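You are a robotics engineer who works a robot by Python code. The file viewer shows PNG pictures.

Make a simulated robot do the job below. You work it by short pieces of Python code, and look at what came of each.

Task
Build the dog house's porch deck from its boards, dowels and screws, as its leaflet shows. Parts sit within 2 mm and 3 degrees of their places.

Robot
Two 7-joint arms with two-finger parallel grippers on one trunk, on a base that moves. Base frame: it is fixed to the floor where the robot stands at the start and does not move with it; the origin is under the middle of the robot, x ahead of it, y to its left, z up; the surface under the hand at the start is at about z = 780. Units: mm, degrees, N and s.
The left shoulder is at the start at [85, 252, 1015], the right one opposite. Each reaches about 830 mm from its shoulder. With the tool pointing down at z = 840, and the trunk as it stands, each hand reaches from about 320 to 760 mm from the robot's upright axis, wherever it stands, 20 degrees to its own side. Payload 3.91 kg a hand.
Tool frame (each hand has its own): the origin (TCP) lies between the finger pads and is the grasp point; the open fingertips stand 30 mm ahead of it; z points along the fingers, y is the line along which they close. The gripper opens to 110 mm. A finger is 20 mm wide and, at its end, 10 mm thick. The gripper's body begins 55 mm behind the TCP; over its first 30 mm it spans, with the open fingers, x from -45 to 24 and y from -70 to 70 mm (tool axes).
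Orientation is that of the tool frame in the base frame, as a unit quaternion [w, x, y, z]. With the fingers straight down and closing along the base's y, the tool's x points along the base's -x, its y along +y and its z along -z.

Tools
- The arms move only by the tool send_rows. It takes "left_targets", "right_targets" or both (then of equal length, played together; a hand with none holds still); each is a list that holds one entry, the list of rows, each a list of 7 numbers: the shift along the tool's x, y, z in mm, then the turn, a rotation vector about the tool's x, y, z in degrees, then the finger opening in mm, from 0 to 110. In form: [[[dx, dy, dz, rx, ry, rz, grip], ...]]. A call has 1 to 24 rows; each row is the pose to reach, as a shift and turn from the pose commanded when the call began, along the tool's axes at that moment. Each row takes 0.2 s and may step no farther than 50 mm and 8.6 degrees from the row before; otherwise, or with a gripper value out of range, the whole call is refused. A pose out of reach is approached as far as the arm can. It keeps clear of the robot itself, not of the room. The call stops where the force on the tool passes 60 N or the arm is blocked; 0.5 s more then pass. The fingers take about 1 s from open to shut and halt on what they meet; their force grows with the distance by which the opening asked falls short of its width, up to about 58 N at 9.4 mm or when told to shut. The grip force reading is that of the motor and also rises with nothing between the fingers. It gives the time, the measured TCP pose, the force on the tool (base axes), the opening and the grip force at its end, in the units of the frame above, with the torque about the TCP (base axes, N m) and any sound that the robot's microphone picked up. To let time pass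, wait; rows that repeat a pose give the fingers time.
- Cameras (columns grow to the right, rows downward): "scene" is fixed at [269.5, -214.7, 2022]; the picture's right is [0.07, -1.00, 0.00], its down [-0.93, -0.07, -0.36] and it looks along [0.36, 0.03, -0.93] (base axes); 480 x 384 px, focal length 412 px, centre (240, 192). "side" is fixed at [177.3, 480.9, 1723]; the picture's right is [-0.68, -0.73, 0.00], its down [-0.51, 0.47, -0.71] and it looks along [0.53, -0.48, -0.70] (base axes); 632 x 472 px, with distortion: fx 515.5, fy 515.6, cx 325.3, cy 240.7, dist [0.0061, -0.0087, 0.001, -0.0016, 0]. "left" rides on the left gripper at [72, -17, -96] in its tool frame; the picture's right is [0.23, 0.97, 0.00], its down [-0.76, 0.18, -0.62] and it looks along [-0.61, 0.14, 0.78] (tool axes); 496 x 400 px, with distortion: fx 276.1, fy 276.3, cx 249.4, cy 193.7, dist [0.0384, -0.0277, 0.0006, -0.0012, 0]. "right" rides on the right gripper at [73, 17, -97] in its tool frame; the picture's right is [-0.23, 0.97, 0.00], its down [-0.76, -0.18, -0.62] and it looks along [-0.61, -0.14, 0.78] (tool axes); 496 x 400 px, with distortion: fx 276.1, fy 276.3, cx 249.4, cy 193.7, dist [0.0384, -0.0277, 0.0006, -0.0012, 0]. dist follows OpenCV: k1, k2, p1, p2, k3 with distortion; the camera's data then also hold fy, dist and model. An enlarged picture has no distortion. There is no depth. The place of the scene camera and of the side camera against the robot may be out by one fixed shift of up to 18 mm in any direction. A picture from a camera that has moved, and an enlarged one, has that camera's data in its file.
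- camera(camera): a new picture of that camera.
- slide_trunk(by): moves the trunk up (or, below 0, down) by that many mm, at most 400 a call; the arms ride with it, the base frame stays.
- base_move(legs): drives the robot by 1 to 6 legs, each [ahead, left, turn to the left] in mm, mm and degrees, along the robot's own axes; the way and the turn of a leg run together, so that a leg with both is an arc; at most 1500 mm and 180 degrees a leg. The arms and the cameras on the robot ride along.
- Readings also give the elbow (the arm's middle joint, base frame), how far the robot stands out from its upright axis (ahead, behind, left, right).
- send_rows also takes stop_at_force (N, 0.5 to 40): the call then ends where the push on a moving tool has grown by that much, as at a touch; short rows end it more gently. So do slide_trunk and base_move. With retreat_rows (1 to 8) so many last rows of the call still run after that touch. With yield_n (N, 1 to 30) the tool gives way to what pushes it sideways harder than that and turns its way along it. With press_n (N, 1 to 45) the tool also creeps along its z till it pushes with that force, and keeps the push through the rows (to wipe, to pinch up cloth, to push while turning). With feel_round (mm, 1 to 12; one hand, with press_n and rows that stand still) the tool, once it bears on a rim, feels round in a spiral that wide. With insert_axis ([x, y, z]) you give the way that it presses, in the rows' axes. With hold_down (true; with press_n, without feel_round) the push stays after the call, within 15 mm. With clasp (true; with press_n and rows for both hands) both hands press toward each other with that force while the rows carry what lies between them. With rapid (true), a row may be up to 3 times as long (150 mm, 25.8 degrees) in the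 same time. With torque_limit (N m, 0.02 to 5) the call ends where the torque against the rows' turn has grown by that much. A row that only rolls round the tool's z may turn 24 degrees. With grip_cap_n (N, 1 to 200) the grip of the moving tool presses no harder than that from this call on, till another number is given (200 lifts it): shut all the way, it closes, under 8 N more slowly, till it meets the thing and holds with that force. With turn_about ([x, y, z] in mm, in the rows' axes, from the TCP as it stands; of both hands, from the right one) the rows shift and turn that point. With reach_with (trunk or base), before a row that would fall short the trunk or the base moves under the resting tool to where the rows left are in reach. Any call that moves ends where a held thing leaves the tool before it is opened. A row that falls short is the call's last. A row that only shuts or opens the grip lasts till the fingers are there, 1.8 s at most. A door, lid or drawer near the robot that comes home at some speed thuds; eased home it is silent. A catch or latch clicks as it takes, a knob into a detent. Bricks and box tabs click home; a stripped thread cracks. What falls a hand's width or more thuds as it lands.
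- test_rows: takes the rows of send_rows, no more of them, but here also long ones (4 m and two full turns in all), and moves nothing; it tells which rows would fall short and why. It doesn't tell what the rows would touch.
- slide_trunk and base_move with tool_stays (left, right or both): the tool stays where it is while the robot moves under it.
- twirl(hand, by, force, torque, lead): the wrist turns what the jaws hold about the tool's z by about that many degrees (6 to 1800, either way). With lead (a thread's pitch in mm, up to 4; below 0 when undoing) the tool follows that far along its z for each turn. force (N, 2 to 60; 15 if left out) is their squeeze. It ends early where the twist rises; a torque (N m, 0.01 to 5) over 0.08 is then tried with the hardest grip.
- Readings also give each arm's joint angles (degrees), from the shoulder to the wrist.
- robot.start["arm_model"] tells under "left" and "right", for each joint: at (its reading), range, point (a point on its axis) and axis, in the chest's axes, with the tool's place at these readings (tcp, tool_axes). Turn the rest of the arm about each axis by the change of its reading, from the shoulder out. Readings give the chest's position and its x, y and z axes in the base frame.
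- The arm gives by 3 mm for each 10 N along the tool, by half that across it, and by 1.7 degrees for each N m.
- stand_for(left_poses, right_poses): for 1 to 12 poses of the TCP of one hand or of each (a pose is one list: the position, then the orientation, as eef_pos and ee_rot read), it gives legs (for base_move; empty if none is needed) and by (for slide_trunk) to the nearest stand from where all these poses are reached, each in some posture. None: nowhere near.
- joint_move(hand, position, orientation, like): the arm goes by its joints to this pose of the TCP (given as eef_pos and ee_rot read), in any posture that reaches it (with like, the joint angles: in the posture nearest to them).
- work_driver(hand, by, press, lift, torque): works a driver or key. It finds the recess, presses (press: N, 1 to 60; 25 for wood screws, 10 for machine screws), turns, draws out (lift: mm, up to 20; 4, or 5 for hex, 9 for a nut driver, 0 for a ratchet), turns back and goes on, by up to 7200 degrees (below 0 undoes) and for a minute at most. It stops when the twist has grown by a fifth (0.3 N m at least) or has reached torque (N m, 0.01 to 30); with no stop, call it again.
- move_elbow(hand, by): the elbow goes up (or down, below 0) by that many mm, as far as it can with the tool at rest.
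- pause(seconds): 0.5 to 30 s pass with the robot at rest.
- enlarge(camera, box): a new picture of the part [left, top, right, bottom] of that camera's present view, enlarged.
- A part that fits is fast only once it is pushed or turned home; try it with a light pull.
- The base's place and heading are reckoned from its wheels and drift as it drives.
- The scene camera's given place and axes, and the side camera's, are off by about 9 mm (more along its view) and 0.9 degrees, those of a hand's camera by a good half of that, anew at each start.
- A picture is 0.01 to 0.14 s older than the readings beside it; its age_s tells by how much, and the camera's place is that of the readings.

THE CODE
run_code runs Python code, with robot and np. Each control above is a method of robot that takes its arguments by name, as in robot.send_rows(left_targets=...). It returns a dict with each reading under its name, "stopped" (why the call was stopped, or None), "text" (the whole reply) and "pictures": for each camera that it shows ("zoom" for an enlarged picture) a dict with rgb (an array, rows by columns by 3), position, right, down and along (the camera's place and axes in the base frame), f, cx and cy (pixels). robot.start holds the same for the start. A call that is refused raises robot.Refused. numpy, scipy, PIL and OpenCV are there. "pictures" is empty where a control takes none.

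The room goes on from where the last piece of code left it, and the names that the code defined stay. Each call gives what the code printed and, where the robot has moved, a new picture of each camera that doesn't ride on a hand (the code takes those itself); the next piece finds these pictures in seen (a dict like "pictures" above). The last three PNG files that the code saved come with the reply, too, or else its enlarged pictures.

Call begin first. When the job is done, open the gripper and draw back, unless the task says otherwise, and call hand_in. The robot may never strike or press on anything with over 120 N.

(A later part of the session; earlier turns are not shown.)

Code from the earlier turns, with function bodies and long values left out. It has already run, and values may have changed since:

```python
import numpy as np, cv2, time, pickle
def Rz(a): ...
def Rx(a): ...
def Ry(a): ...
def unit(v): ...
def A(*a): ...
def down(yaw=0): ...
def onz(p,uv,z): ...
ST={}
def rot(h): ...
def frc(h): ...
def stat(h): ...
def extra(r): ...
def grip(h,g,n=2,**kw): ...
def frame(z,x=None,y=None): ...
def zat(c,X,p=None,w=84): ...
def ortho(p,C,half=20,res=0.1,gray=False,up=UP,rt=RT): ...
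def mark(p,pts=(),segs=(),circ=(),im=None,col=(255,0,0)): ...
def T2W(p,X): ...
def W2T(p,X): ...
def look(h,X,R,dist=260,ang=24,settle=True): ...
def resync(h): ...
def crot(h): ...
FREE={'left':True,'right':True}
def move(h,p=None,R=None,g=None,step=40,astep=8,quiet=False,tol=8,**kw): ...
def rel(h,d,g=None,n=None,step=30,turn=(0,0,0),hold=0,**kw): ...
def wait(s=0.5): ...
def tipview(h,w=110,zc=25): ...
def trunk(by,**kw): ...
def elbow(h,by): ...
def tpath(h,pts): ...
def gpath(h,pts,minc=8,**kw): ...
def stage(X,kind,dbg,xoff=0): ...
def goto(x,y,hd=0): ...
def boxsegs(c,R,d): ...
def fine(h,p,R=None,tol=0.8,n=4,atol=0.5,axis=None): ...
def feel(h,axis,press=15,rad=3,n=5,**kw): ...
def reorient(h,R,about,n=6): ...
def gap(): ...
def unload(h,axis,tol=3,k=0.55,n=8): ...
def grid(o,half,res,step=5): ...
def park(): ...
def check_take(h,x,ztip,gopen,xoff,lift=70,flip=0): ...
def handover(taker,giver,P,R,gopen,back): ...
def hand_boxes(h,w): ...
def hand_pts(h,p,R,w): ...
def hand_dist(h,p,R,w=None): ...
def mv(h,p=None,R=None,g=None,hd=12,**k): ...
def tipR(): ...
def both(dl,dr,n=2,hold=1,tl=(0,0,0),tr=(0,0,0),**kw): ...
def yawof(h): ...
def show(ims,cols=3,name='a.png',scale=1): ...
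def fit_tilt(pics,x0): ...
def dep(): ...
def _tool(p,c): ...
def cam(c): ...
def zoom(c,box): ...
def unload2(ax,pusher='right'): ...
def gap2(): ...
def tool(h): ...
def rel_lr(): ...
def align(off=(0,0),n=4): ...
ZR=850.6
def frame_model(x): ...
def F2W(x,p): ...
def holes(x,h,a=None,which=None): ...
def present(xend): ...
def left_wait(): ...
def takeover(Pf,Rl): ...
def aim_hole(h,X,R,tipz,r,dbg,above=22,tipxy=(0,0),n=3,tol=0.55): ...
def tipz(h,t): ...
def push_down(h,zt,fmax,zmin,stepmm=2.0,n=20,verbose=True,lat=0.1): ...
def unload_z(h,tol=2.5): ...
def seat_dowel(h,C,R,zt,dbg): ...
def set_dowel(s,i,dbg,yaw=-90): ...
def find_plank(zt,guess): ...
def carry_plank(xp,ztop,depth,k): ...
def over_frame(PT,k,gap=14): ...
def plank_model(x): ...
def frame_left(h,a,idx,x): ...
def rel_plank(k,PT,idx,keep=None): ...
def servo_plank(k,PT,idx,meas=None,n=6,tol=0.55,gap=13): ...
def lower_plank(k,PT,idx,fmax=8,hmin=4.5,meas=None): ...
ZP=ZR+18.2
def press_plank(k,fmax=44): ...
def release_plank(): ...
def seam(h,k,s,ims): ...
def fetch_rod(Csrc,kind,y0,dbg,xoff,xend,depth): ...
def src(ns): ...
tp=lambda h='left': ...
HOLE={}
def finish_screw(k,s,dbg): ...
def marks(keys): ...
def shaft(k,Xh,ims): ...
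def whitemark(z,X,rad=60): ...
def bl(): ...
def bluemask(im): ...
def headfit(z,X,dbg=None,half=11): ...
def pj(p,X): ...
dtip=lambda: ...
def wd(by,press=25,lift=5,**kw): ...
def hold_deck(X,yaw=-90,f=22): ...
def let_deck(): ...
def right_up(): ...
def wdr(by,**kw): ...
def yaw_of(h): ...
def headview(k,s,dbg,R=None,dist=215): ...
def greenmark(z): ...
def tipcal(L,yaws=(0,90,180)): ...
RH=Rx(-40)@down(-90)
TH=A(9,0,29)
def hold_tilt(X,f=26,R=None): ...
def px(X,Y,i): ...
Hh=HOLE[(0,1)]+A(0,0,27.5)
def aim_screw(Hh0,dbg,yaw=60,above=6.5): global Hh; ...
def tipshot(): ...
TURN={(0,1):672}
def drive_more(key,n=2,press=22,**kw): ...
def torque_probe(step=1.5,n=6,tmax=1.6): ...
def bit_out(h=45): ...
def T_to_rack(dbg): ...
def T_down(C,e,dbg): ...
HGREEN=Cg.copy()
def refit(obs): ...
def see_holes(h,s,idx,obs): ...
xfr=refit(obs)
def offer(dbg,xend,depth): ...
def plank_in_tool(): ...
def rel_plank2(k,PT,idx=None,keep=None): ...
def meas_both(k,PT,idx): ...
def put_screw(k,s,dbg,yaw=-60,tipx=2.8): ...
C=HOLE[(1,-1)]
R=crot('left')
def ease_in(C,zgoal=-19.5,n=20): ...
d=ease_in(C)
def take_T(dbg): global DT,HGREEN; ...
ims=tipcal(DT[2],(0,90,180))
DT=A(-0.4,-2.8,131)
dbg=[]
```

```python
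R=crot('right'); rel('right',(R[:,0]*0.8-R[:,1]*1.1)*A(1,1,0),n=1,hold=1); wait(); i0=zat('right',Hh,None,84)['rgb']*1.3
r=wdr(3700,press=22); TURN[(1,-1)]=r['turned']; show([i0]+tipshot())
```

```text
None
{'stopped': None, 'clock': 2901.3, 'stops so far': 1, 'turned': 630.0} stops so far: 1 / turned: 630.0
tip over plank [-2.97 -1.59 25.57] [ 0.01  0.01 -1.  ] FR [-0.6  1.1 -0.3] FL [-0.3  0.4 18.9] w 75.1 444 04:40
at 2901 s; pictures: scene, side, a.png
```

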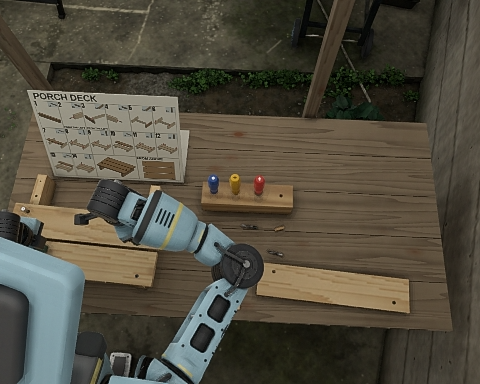

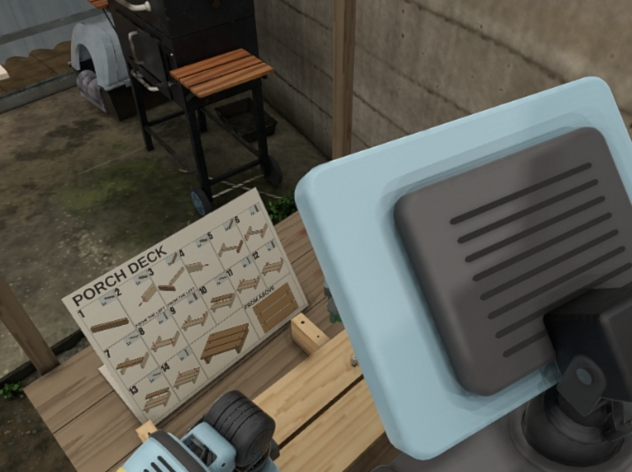

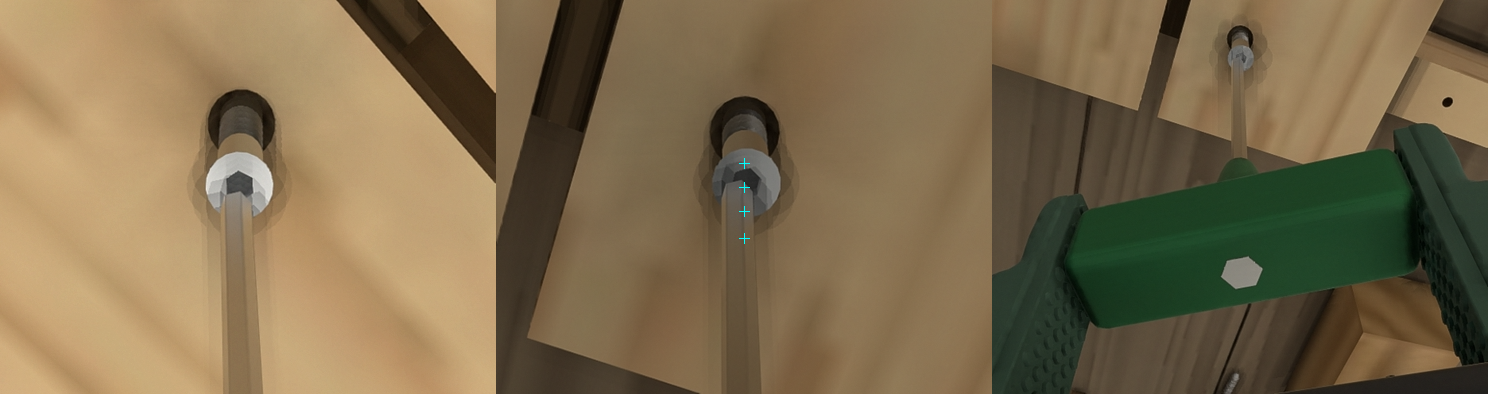

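```python
DT=A(-0.4,-1.2,131); r=drive_more((1,-1))
```

```text
None
{'stopped': None, 'clock': 2959.8, 'stops so far': 1, 'turned': 410.0} stops so far: 1 / turned: 410.0
tip over plank [-2.76 -0.34 22.1 ] [ 0.    0.01 -1.  ] FR [ 0.1  0.1 -0.8] FL [-0.1  0.  19.2] w 75.1 351 04:46
total 1040.0
None
{'stopped': None, 'clock': 3018.4, 'stops so far': 1, 'turned': 731.0} stops so far: 1 / turned: 731.0
tip over plank [-1.88 -1.52 16.3 ] [-0.    0.01 -1.  ] FR [ 0.  -0.8 -0.6] FL [-1.5 -1.3 19.1] w 75.1 348 04:52
total 1771.0
at 3018 s; pictures: scene, side, a.png
```

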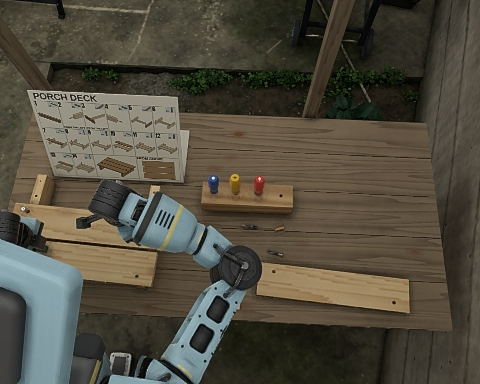

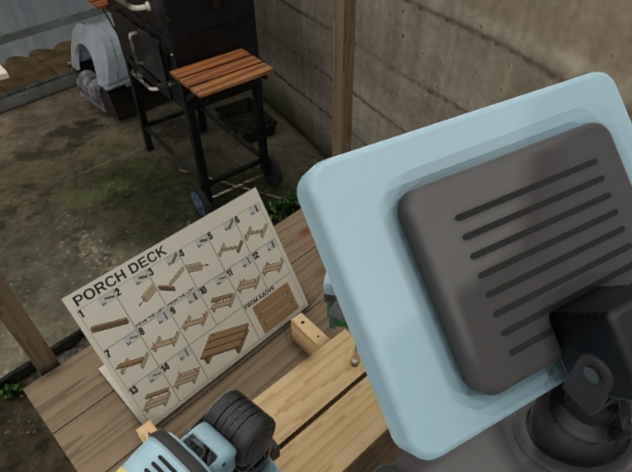

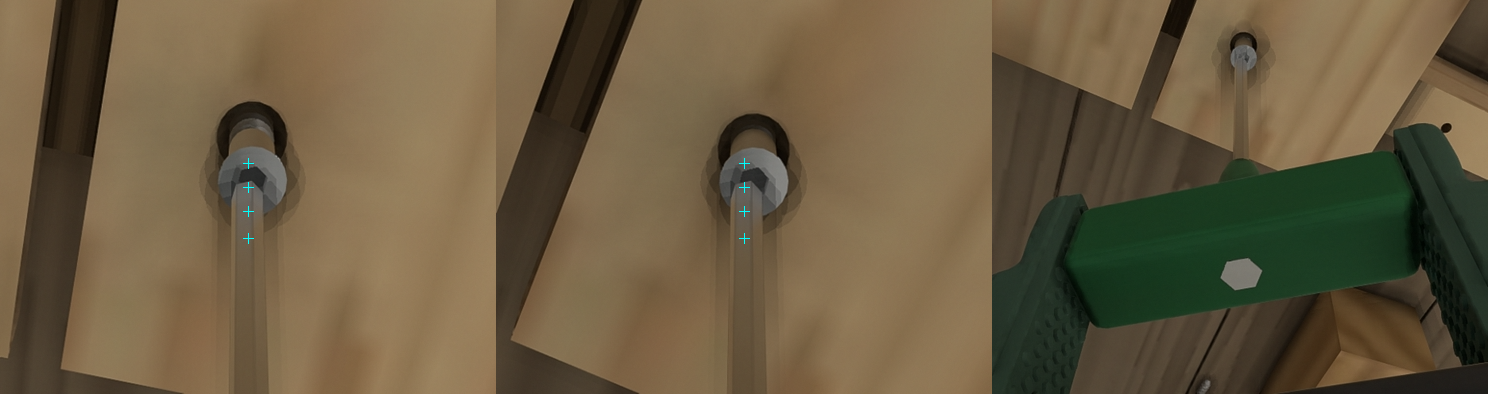

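```python
DT=A(-0.4,0.3,131)
def head_in_tool(zh,dbg=None):
    """centre of a head partly hidden by the shaft, in the right tool's frame; zh: its height"""
    wait(); z=zat('right',dtip(),None,84); Rt=z['tR']; X=T2W(z,DT); X[2]=zh
    up=unit(Rt[:,0]*A(1,1,0)); rt=unit(Rt[:,1]*A(1,1,0)); H_=10; o=ortho(z,X,H_,0.05,up=up,rt=rt).astype(float)
    sat=(o[...,0]-o[...,2])/(o.max(2)+1); g=cv2.GaussianBlur(sat,(0,0),1.5); v=cv2.GaussianBlur(o.mean(2),(0,0),1.5)
    m=((g<0.12)&(v>45)).astype(np.float32)
    yy,xx=np.mgrid[-125:126,-125:126]*0.05; rr=np.hypot(xx,yy); ok=~((yy>0)&(np.abs(xx)<3.6))
    K=(((rr>3.8)&(rr<4.9))*1.0-((rr>5.15)&(rr<6.1))*1.0)*ok
    s=cv2.filter2D(m,-1,K.astype(np.float32),borderType=cv2.BORDER_CONSTANT); j,i=np.unravel_index(np.argmax(s),s.shape)
    c=X+up*(H_-j*0.05)+rt*(i*0.05-H_); q=s.max()/(K>0).sum()
    if dbg is not None:
        im=np.clip(o*1.3,0,255).astype(np.uint8).copy(); cv2.circle(im,(int(i),int(j)),100,(255,0,0),1); cv2.circle(im,(200,200),3,(0,255,255),-1); dbg.append(im)
    return W2T(z,c),q
def recentre(zh,dbg=None):
    right_up()
    for i in range(3):
        t,q=head_in_tool(zh,dbg); e=(t-DT)[:2]; print('head-tip (tool)',t-DT,round(q,2))
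        if q<0.6 or np.linalg.norm(e)<0.6 or np.linalg.norm(e)>4 or t[2]-DT[2]<0.3: break
        rel('right',(crot('right')@A(e[0],e[1],0))*A(1,1,0)*0.8,n=1,hold=1)
dbg=[]; recentre(ZP+29-TURN[(1,-1)]/120,dbg); show(dbg)
```

```text
head-tip (tool) [-0.41  0.54  1.66] 0.98
head-tip (tool) [-0.06  1.05  1.16] 0.95
head-tip (tool) [0.74 0.14 1.85] 0.99
at 3022 s; pictures: scene, side, a.png
```

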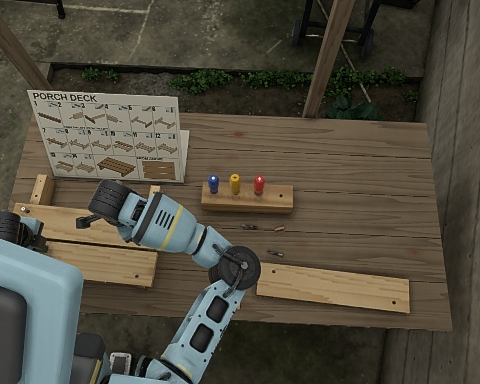

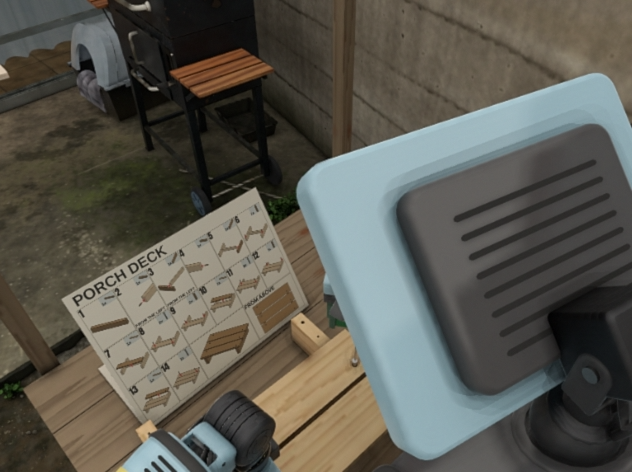

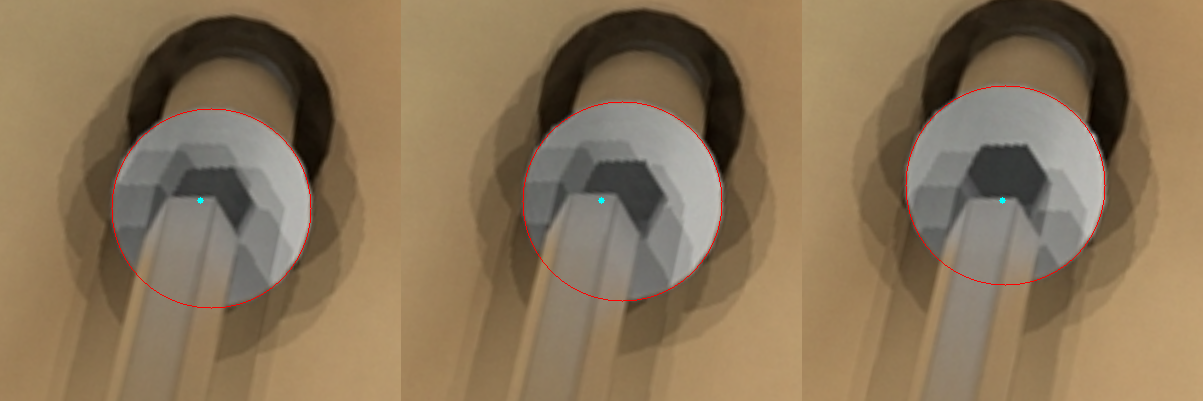

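```python
DT=A(-1.7,0,131)
def drive_more(key,n=2,press=22,**kw):
    ims=[]
    for i in range(n):
        left=3560-TURN.get(key,0)
        recentre(ZP+29.2-TURN.get(key,0)/120,None)
        by=3700 if left>1250 else (max(240,left-400) if left>640 else 960)
        r=wdr(by,press=press,torque=2.0); TURN[key]=TURN.get(key,0)+(r.get('turned') or 0); print('total',TURN[key]); ims.append(tipshot()[0])
        if r['stopped'] or 'amiss' in r['text']: break
    ims.append(tipview('right',220,30)); show(ims,4); return r
r=drive_more((1,-1))
```

```text
head-tip (tool) [1.29 0.9  1.09] 0.97
head-tip (tool) [-0.31 -0.1   1.17] 0.98
None
{'stopped': None, 'clock': 3072.3, 'stops so far': 1, 'turned': 733.0} stops so far: 1 / turned: 733.0
tip over plank [-0.83 -1.65 10.29] [-0.    0.01 -1.  ] FR [ 0.5 -0.4 -0.6] FL [ 0.2 -0.3 19.3] w 75.1 263 04:58
total 2504.0
head-tip (tool) [1.34 1.3  1.15] 0.97
head-tip (tool) [0.89 0.5  0.57] 0.99
head-tip (tool) [ 0.13 -0.16  1.96] 0.99
None
{'stopped': None, 'clock': 3130.7, 'stops so far': 1, 'turned': 653.0} stops so far: 1 / turned: 653.0
tip over plank [ 0.03 -1.06 -1.01] [-0.01 -0.   -1.  ] FR [ 0.4  1.9 -1.2] FL [-0.7 -0.4 19.6] w 75.1 282 05:03
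total 3157.0
at 3131 s; pictures: scene, side, a.png
```

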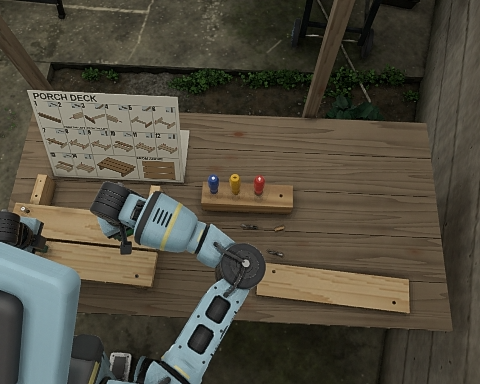

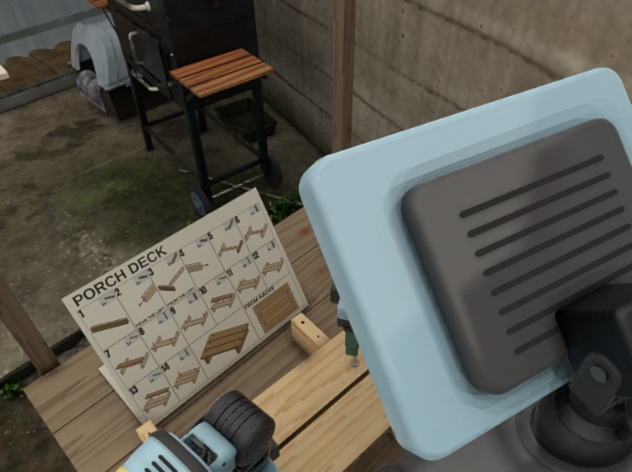

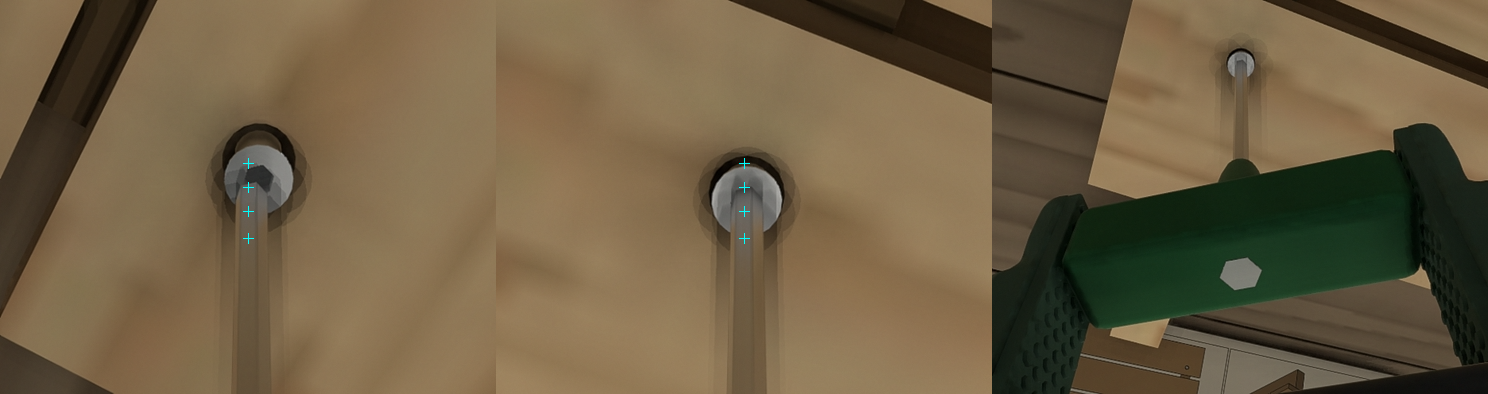

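```python
r=drive_more((1,-1),n=1)
```

```text
head-tip (tool) [ 0.17  0.06 -3.02] 1.0
the twist has grown
{'stopped': 'the twist has grown', 'clock': 3168.9, 'stops so far': 1, 'turned': 437.0} stops so far: 1 / turned: 437.0 / stopped: the twist has grown
tip over plank [ 0.14 -1.36 -6.31] [ 0.02 -0.   -1.  ] FR [-1.   0.2 -0.8] FL [-1.3 -0.7 19.1] w 75.6 184 05:06
total 3594.0
at 3169 s; pictures: scene, side, a.png
```

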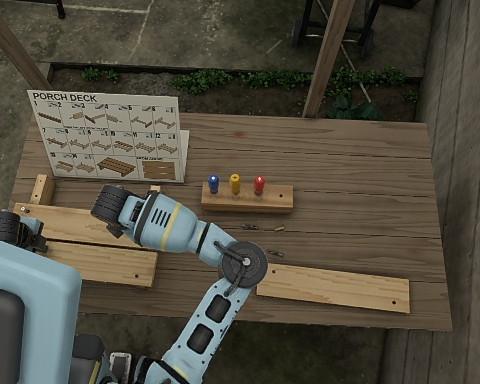

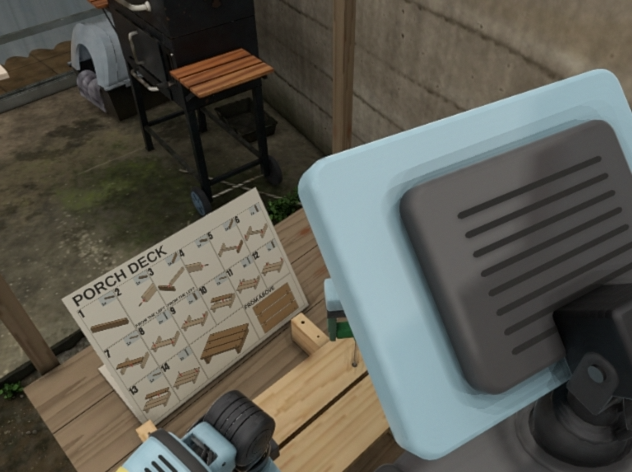

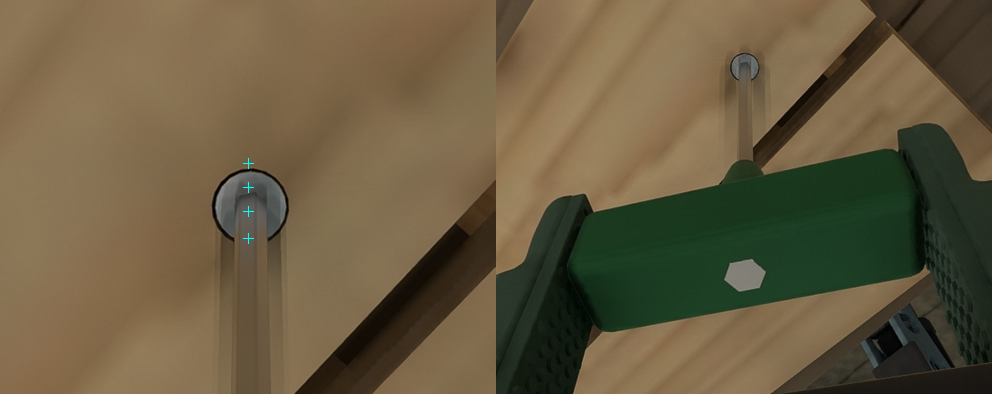

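```python
right_up(); torque_probe(n=10,tmax=1.3); bit_out(); let_deck()
mv('left',A(480,500,1060),down(-70),g=60); mv('right',A(480,60,1085),down(60))
goto(82,350); resync('left'); resync('right')
C=HOLE[(1,1)]; print('right',tpath('right',[(C+A(0,0,131+65),down(60)),(C+A(0,0,120),down(60))]))
Xh=F2W(xfr,(-130,180,ZP)); print('left',tpath('left',[(Xh-RH@TH+A(0,0,110),RH),(Xh-RH@TH,RH)]))
zt=tipview('right',84,126); show([mark(zt,pts=[T2W(zt,(0,0,q)) for q in(110,120,130,140)])])
```

```text
[(1.7, 0.02), (3.2, 0.0), (3.9, 0.39), (4.5, 1.03), (4.9, 1.29), (6.0, 1.5)] [-0.6  0.4  6.5]
base [81.8, 347.3, -0.1] stopped None stops so far: 1
right ok
left ok
at 3191 s; pictures: scene, side, a.png
```

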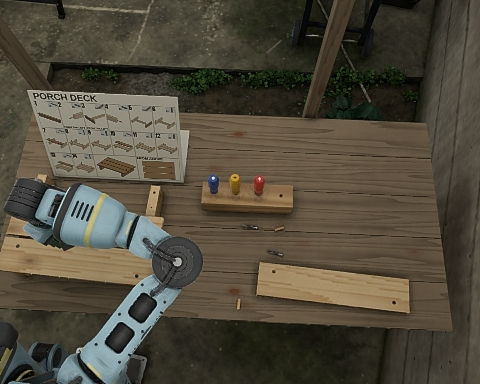

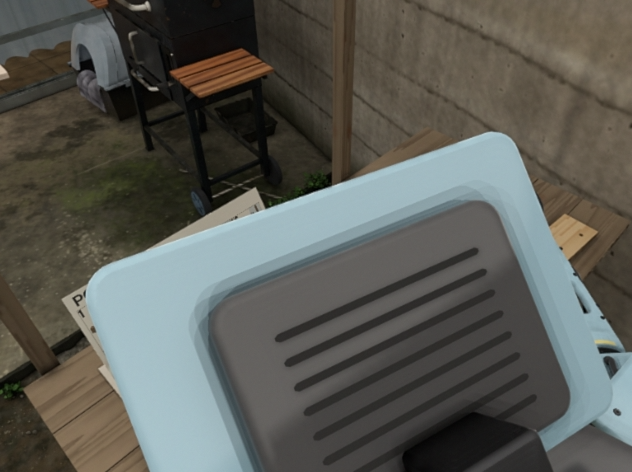

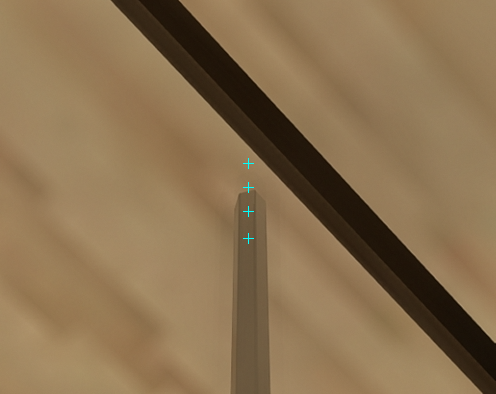

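```python
DT=A(-2.6,0.4,131)
hold_tilt(Xh)
print([round(hand_dist('right',A(C[0],C[1],ZP+120),down(y))) for y in range(-100,241,30)])
dbg=[]; aim_screw(C+A(0,0,28.5),dbg); recentre(ZP+28.5,dbg); show(dbg,3); stat('right'); stat('left')
```

```text
at [ 405.4  455.1 1006.5] elb [314.2, 874.9, 1141.4] [(347, 'leaflet', 'hand'), (571, 'rack', 'hand'), (579, 'blue', 'hand')]
at [407.6 456.9 910. ] elb [311.5, 872.0, 1097.2] [(298, 'leaflet', 'hand'), (553, 'rack', 'hand'), (571, 'blue', 'hand')]
holding at [-1.28  0.75  0.24] [ 1.6  2.8 25.6]
[41, 53, 48, 43, 59, 41, 41, 53, 77, 81, 59, 41]
head [array([560.48, 445.69, 897.3 ]), array([560.53, 444.49, 897.3 ])]
tip-head [ 0.67 -0.3   7.32]
head-tip (tool) [-0.47  0.46  6.11] 0.94
head-tip (tool) [-0.42  0.41  6.11] 0.94
right p [ 560.4  441.4 1035.5] z [-0.002, 0.008, -1.0] y [-0.864, 0.504, 0.006] F [ 0.2 -1.2 -1. ] T [-0.04, 0.02, 0.0] w 75.3 g 57.1 q [113.3, -4.4, -85.9, 71.5, 91.0, -94.1, 16.2] elb [459.0, 151.3, 1199.1]
left p [405.6 457.  896.7] z [0.006, -0.658, -0.753] y [1.0, -0.0, 0.008] F [ 1.4  0.7 24.5] T [-0.28, 0.01, 0.01] w 0.0 g 28.5 q [82.3, 58.8, -89.0, 132.6, 76.2, -43.3, -21.2] elb [305.5, 869.8, 1091.2]
at 3212 s; pictures: scene, side, a.png
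```

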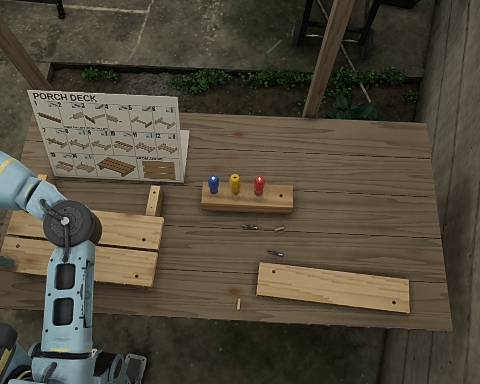

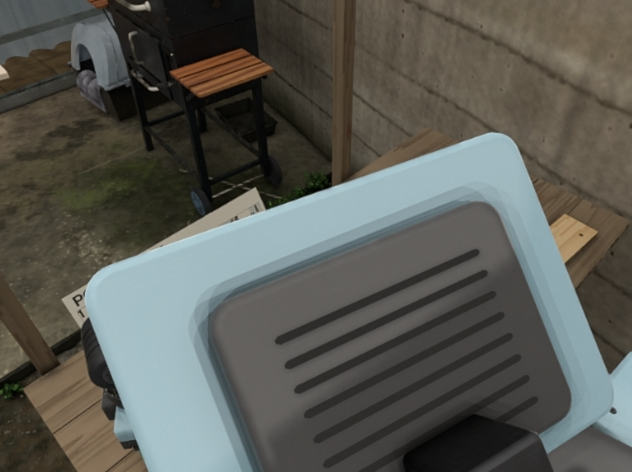

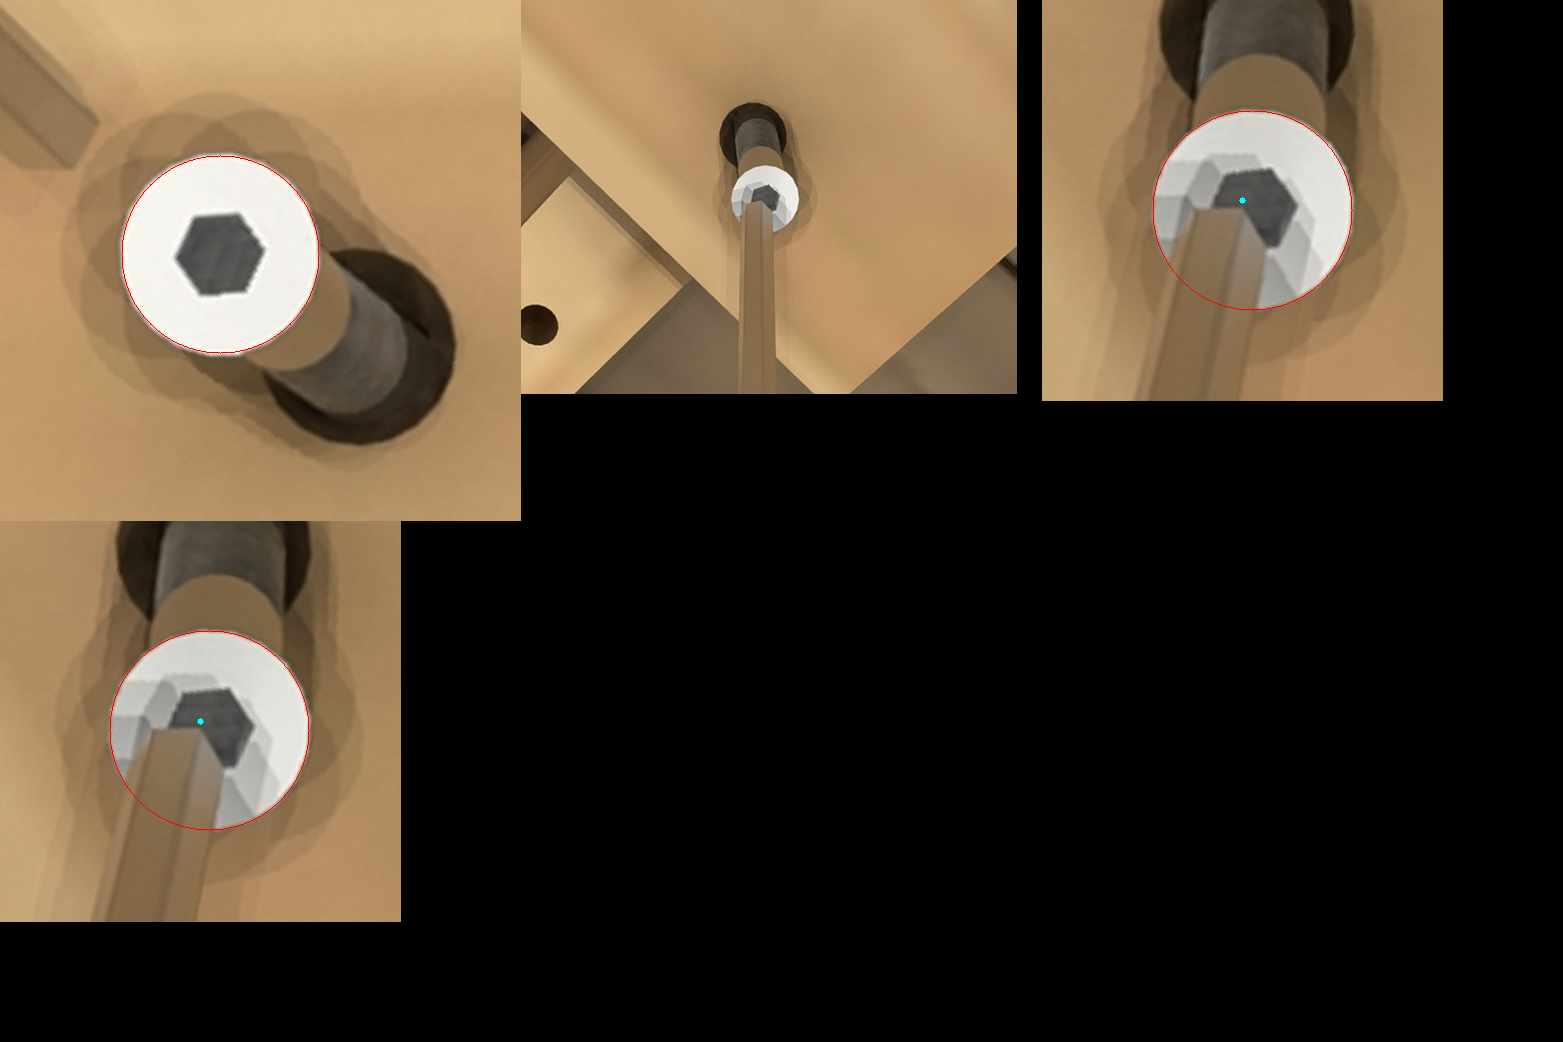

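```python
DT=A(-2.9,-0.3,131); TURN[(1,1)]=0; r=drive_more((1,1))
```

```text
head-tip (tool) [0.07 1.16 5.41] 0.94
head-tip (tool) [0.37 0.   5.49] 0.98
the bit has found no recess
{'stopped': 'the bit has found no recess', 'clock': 3276.4, 'stops so far': 1, 'turned': 283.0} stops so far: 1 / turned: 283.0 / stopped: the bit has found no recess
tip over plank [ 1.41 -0.72 22.97] [ 0.02 -0.   -1.  ] FR [ 0.   0.3 -1.3] FL [ 0.2  0.9 25.1] w 75.3 226 05:14
total 283.0
at 3276 s; pictures: scene, side, a.png
```

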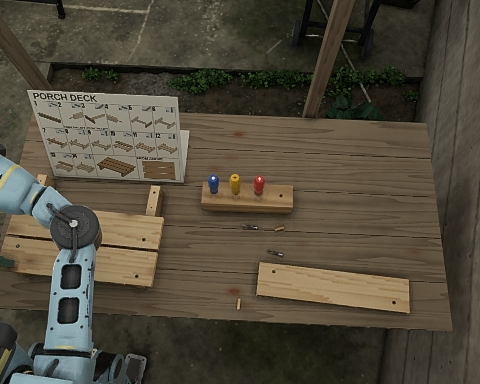

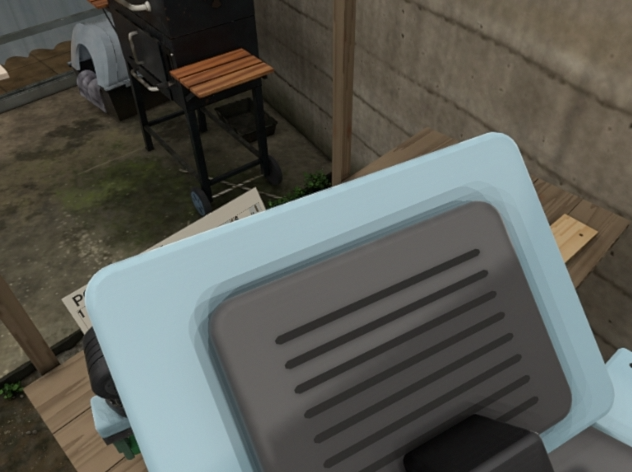

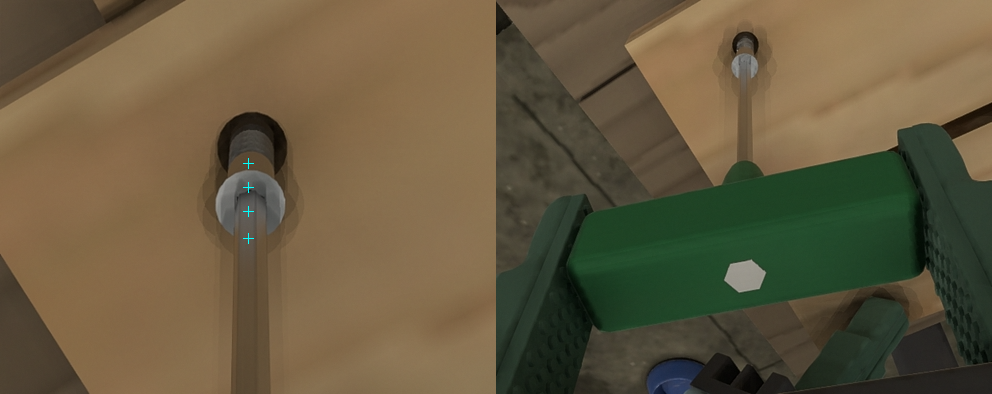

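```python
zh=ZP+29.2-283/120
right_up(); print(head_in_tool(zh),frc('right'))
for i in range(4):
    if frc('right')[2]>4: break
    rel('right',A(0,0,-1),n=1,hold=1)
xt=crot('right')[:,0]*A(1,1,0); log=[]
for i in range(7):
    rel('right',-xt*1.0,n=1,hold=2); t,q=head_in_tool(zh); f=rot('right').T@frc('right'); print(i,t,round(q,2),f,rot('right').T@np.array(ST['right_wrist_torque']))
    if t[0]>-0.3 or abs(f[0])>8: break
```

```text
(array([ -1.81,  -0.04, 127.36]), np.float64(0.987099107788763)) [-1.1 -0.3 -0.8]
0 [ -1.78  -0.05 127.18] 0.99 [ 0.08  0.62 -7.5 ] [-0.06  0.01  0.01]
1 [ -1.73  -0.1  127.17] 0.98 [ 0.76  0.45 -7.3 ] [-0.07  0.04 -0.  ]
2 [ -1.4    0.   126.13] 0.98 [ 0.68 -0.06 -7.19] [-0.04  0.2   0.03]
3 [ -1.96  -0.15 127.96] 0.99 [ 1.72 -0.19 -8.18] [-0.09  0.27 -0.  ]
4 [ -1.9   -0.1  127.89] 0.99 [ 2.85 -0.82 -3.65] [-0.01  0.41  0.02]
5 [ -1.46   0.01 126.53] 0.97 [ 2.79  0.76 -5.44] [-0.08  0.5  -0.01]
6 [ -1.45   0.   126.54] 0.98 [ 4.81 -0.99 -5.09] [-0.    0.52  0.04]
at 3288 s; pictures: scene, side, 3708_zoom.png, 3712_zoom.png, 3716_zoom.png
```

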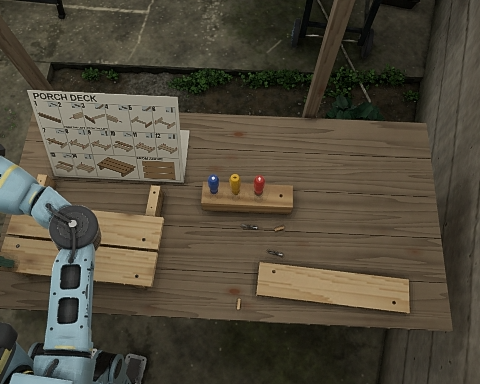

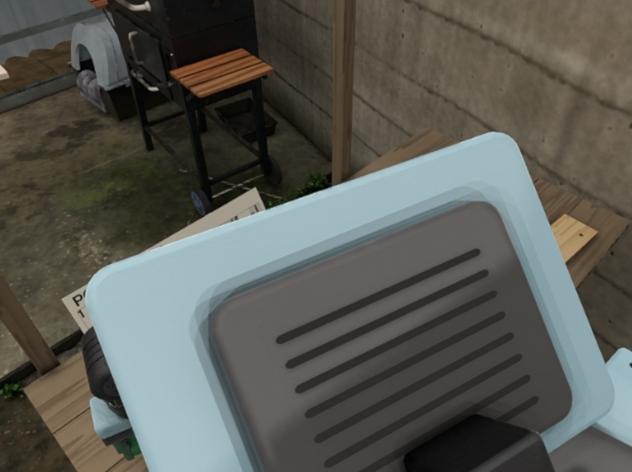

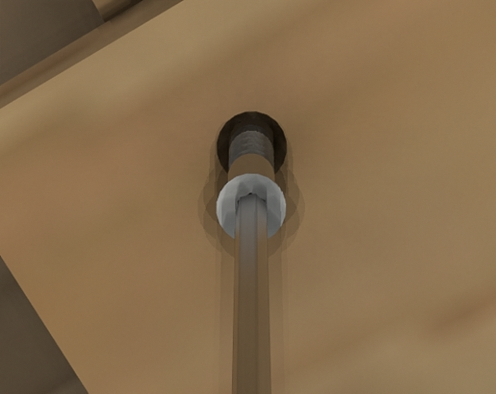

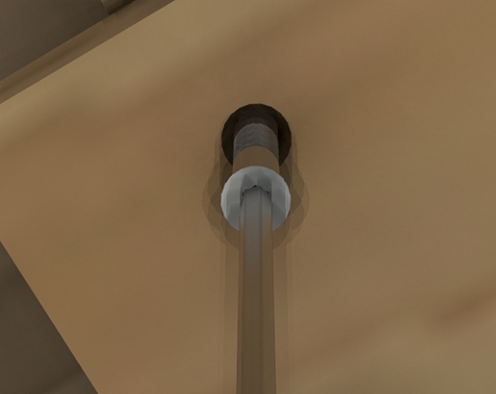

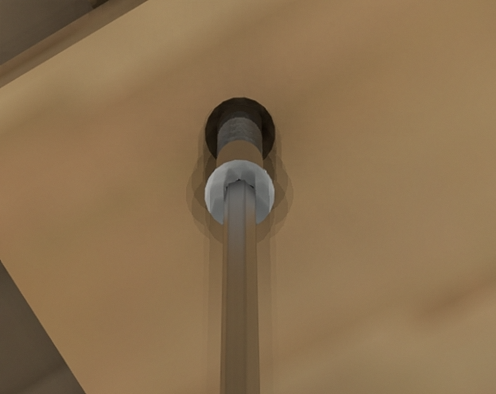

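```python
for i in range(6):
    f=rot('right').T@frc('right'); T=rot('right').T@np.array(ST['right_wrist_torque'])
    if abs(T[1])<0.08: break
    rel('right',xt*np.clip(T[1]*7,-2,2.5),n=1,hold=2)
print(f,T)
DT=A(-1.9,0,131)
r=rel('right',A(0,0,10),n=6,stop_at_force=12); print(r['stopped'],dtip()[2]-zh)
r=drive_more((1,1),n=1)
```

```text
[ 0.41 -0.94 -4.79] [0.06 0.05 0.03]
None 3.0525669086606513
head-tip (tool) [3.19 0.35 2.14] 0.99
head-tip (tool) [ 0.55 -0.1   1.67] 0.98
None
{'stopped': None, 'clock': 3348.5, 'stops so far': 1, 'turned': 923.0} stops so far: 1 / turned: 923.0
tip over plank [ 2.21 -1.44 19.29] [-0.    0.02 -1.  ] FR [-1.1  0.4 -0.6] FL [-0.4  0.6 24.3] w 75.2 201 05:19
total 1206.0
at 3349 s; pictures: scene, side, a.png
```

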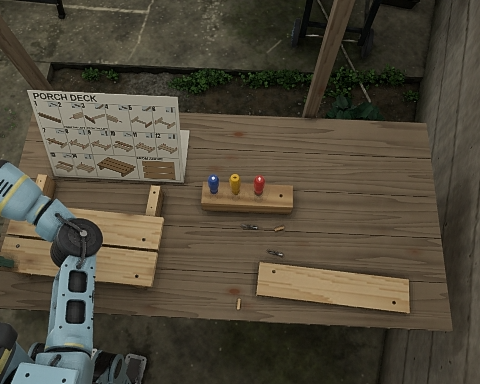

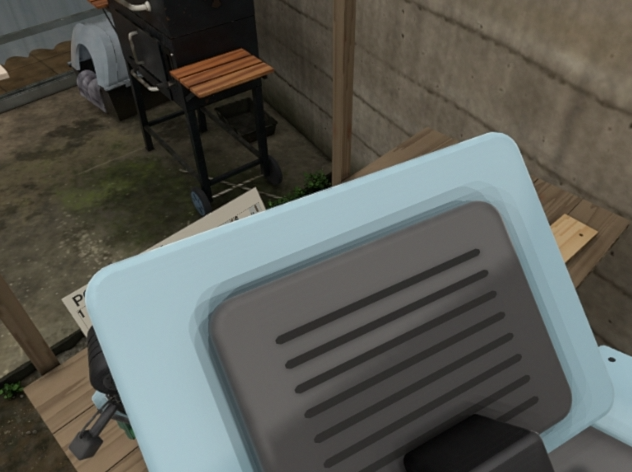

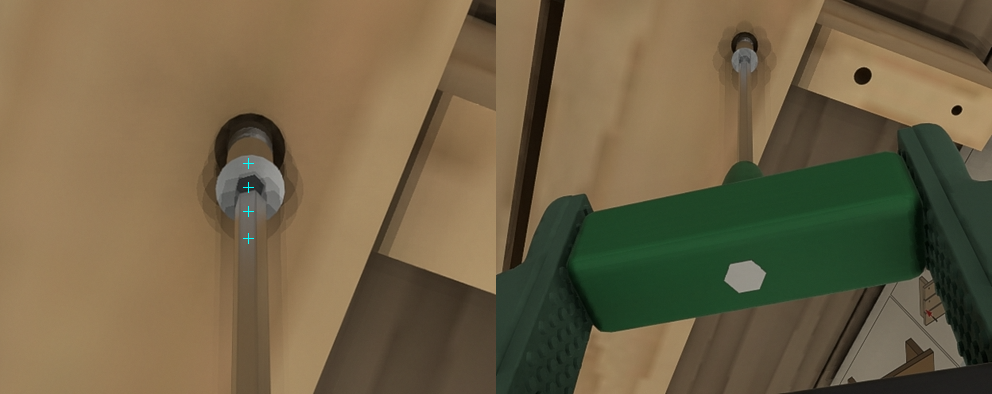

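```python
DT=A(-2.0,0.2,129.5); r=drive_more((1,1),n=2)
```

```text
head-tip (tool) [ 0.79 -0.35  1.03] 0.98
head-tip (tool) [-0.45  0.1   0.22] 0.97
None
{'stopped': None, 'clock': 3400.8, 'stops so far': 1, 'turned': 680.0} stops so far: 1 / turned: 680.0
tip over plank [ 1.79 -0.42 16.69] [-0.01  0.02 -1.  ] FR [ 0.2 -0.5  0.2] FL [-0.6  0.8 23.1] w 75.2 183 05:23
total 1886.0
head-tip (tool) [0.3  0.4  2.44] 0.98
None
{'stopped': None, 'clock': 3451.8, 'stops so far': 1, 'turned': 738.0} stops so far: 1 / turned: 738.0
tip over plank [ 2.6  -1.6   9.79] [-0.    0.01 -1.  ] FR [-0.9  0.2 -1.5] FL [-1.1  0.3 23.8] w 75.2 192 05:26
total 2624.0
at 3452 s; pictures: scene, side, a.png
```

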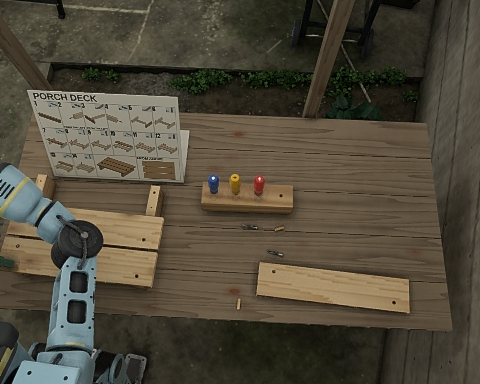

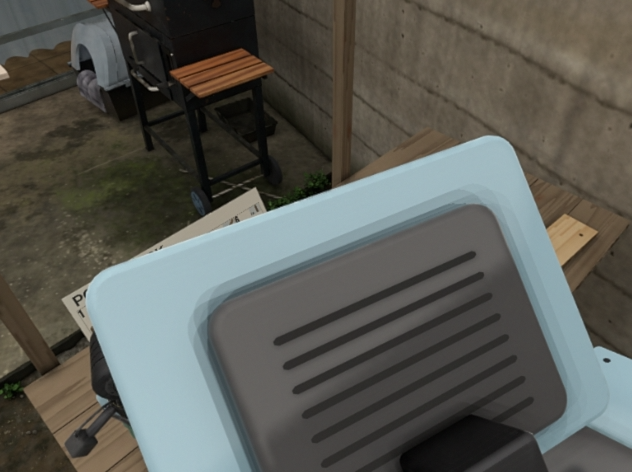

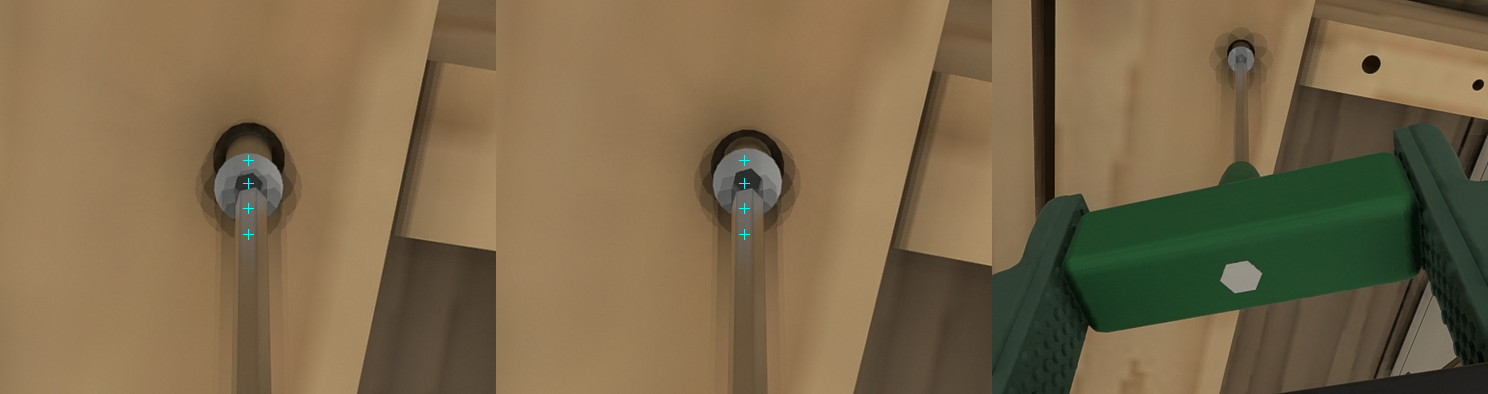

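```python
r=drive_more((1,1),n=2)
```

```text
head-tip (tool) [-0.4  -0.01  2.79] 1.0
None
{'stopped': None, 'clock': 3503.6, 'stops so far': 1, 'turned': 533.0} stops so far: 1 / turned: 533.0
tip over plank [ 3.42 -0.98 -0.91] [ 0.02 -0.   -1.  ] FR [1.3 0.7 0.2] FL [-0.1  1.  24.2] w 75.2 153 05:29
total 3157.0
head-tip (tool) [-0.05 -0.19 -4.74] 1.0
the twist has grown
{'stopped': 'the twist has grown', 'clock': 3538.9, 'stops so far': 1, 'turned': 448.0} stops so far: 1 / turned: 448.0 / stopped: the twist has grown
tip over plank [ 2.24 -3.66 -5.41] [-0.    0.02 -1.  ] FR [-0.4 -3.2  1. ] FL [-0.6 -1.2 22.6] w 75.2 133 05:31
total 3605.0
at 3539 s; pictures: scene, side, a.png
```

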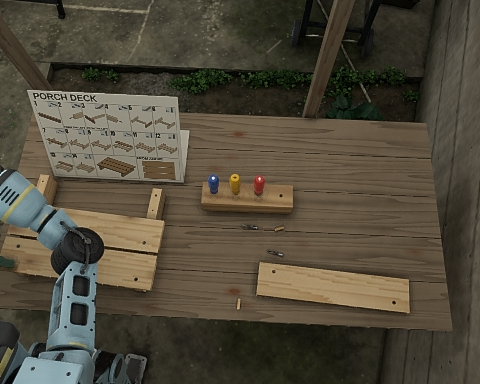

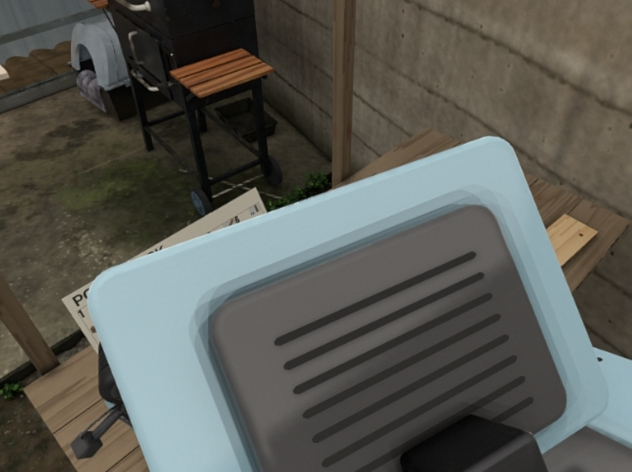

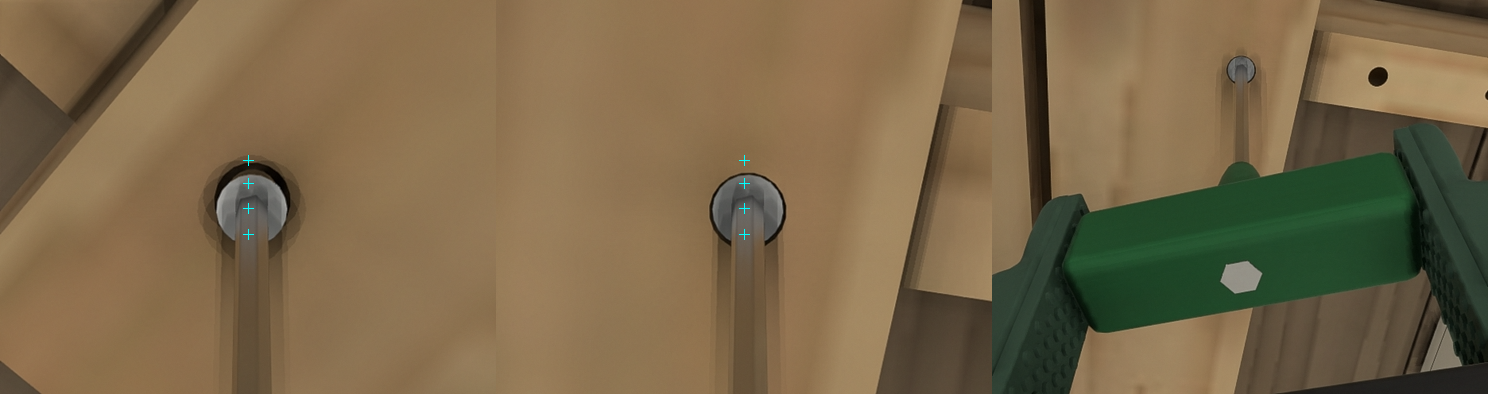

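```python
for i in range(6):
    if frc('left')[2]>38: break
    rel('left',A(0,0,-1.5),n=2,hold=1)
print(frc('left')); right_up(); print(frc('right')); torque_probe(n=10,tmax=1.3); print(frc('left')); bit_out(); let_deck()
obs=[]; mv('right',A(520,220,1075),down(60))
mv('left',A(500,560,1040),down(-90),g=100); look('left',F2W(xfr,(80,176,ZR)),down(-90)@Ry(8),280); see_holes('left',1,(4,5),obs)
a=cam('left'); show([a])
```

```text
[-1.3 -0.4 38.4]
[-0.2 -4.1 -0.6]
[(0.4, 0.57), (0.9, 1.0), (1.1, 1.64)] [ 0.1 -4.6  6.3]
[-0.4 -0.3 36.7]
left 1 4 [ 1.65 -4.27]
left 1 5 [ 1.74 -5.51]
at 3565 s; pictures: scene, side, a.png
```

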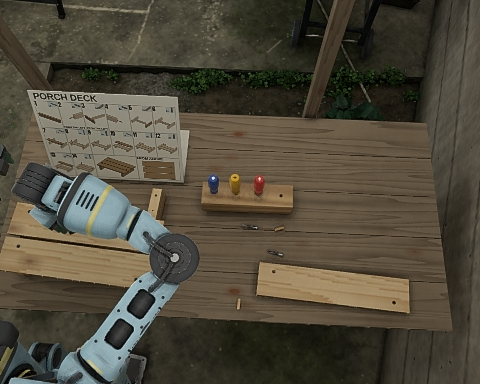

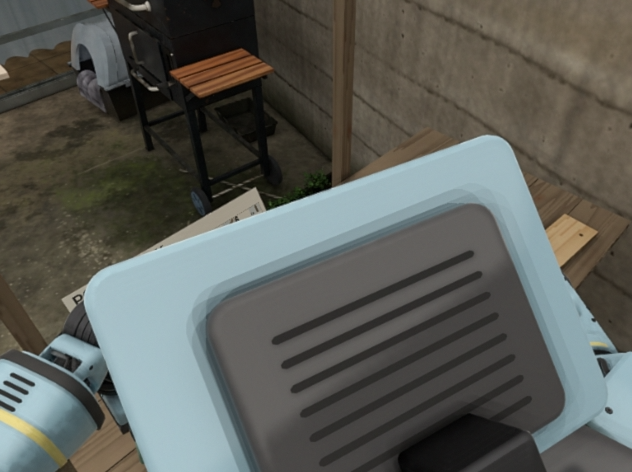

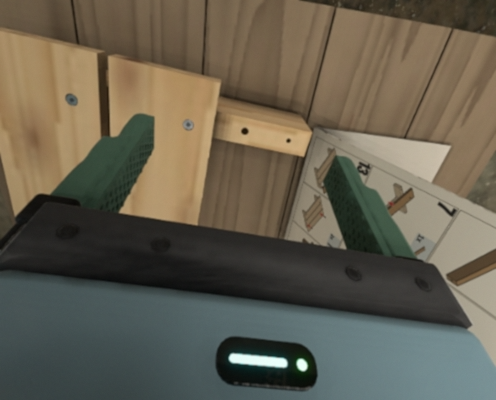

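```python
mv('left',A(480,640,1050),down(-80)); mv('right',A(480,240,1070),down(60))
goto(82,190); resync('left'); resync('right')
dbg=[]; Cg,e=T_to_rack(dbg); show(dbg)
```

```text
base [80.9, 193.2, -0.1] stopped None stops so far: 1
[ 715.39 -284.33  850.  ] [0.31 0.13 0.  ]
at 3578 s; pictures: scene, side, a.png
```

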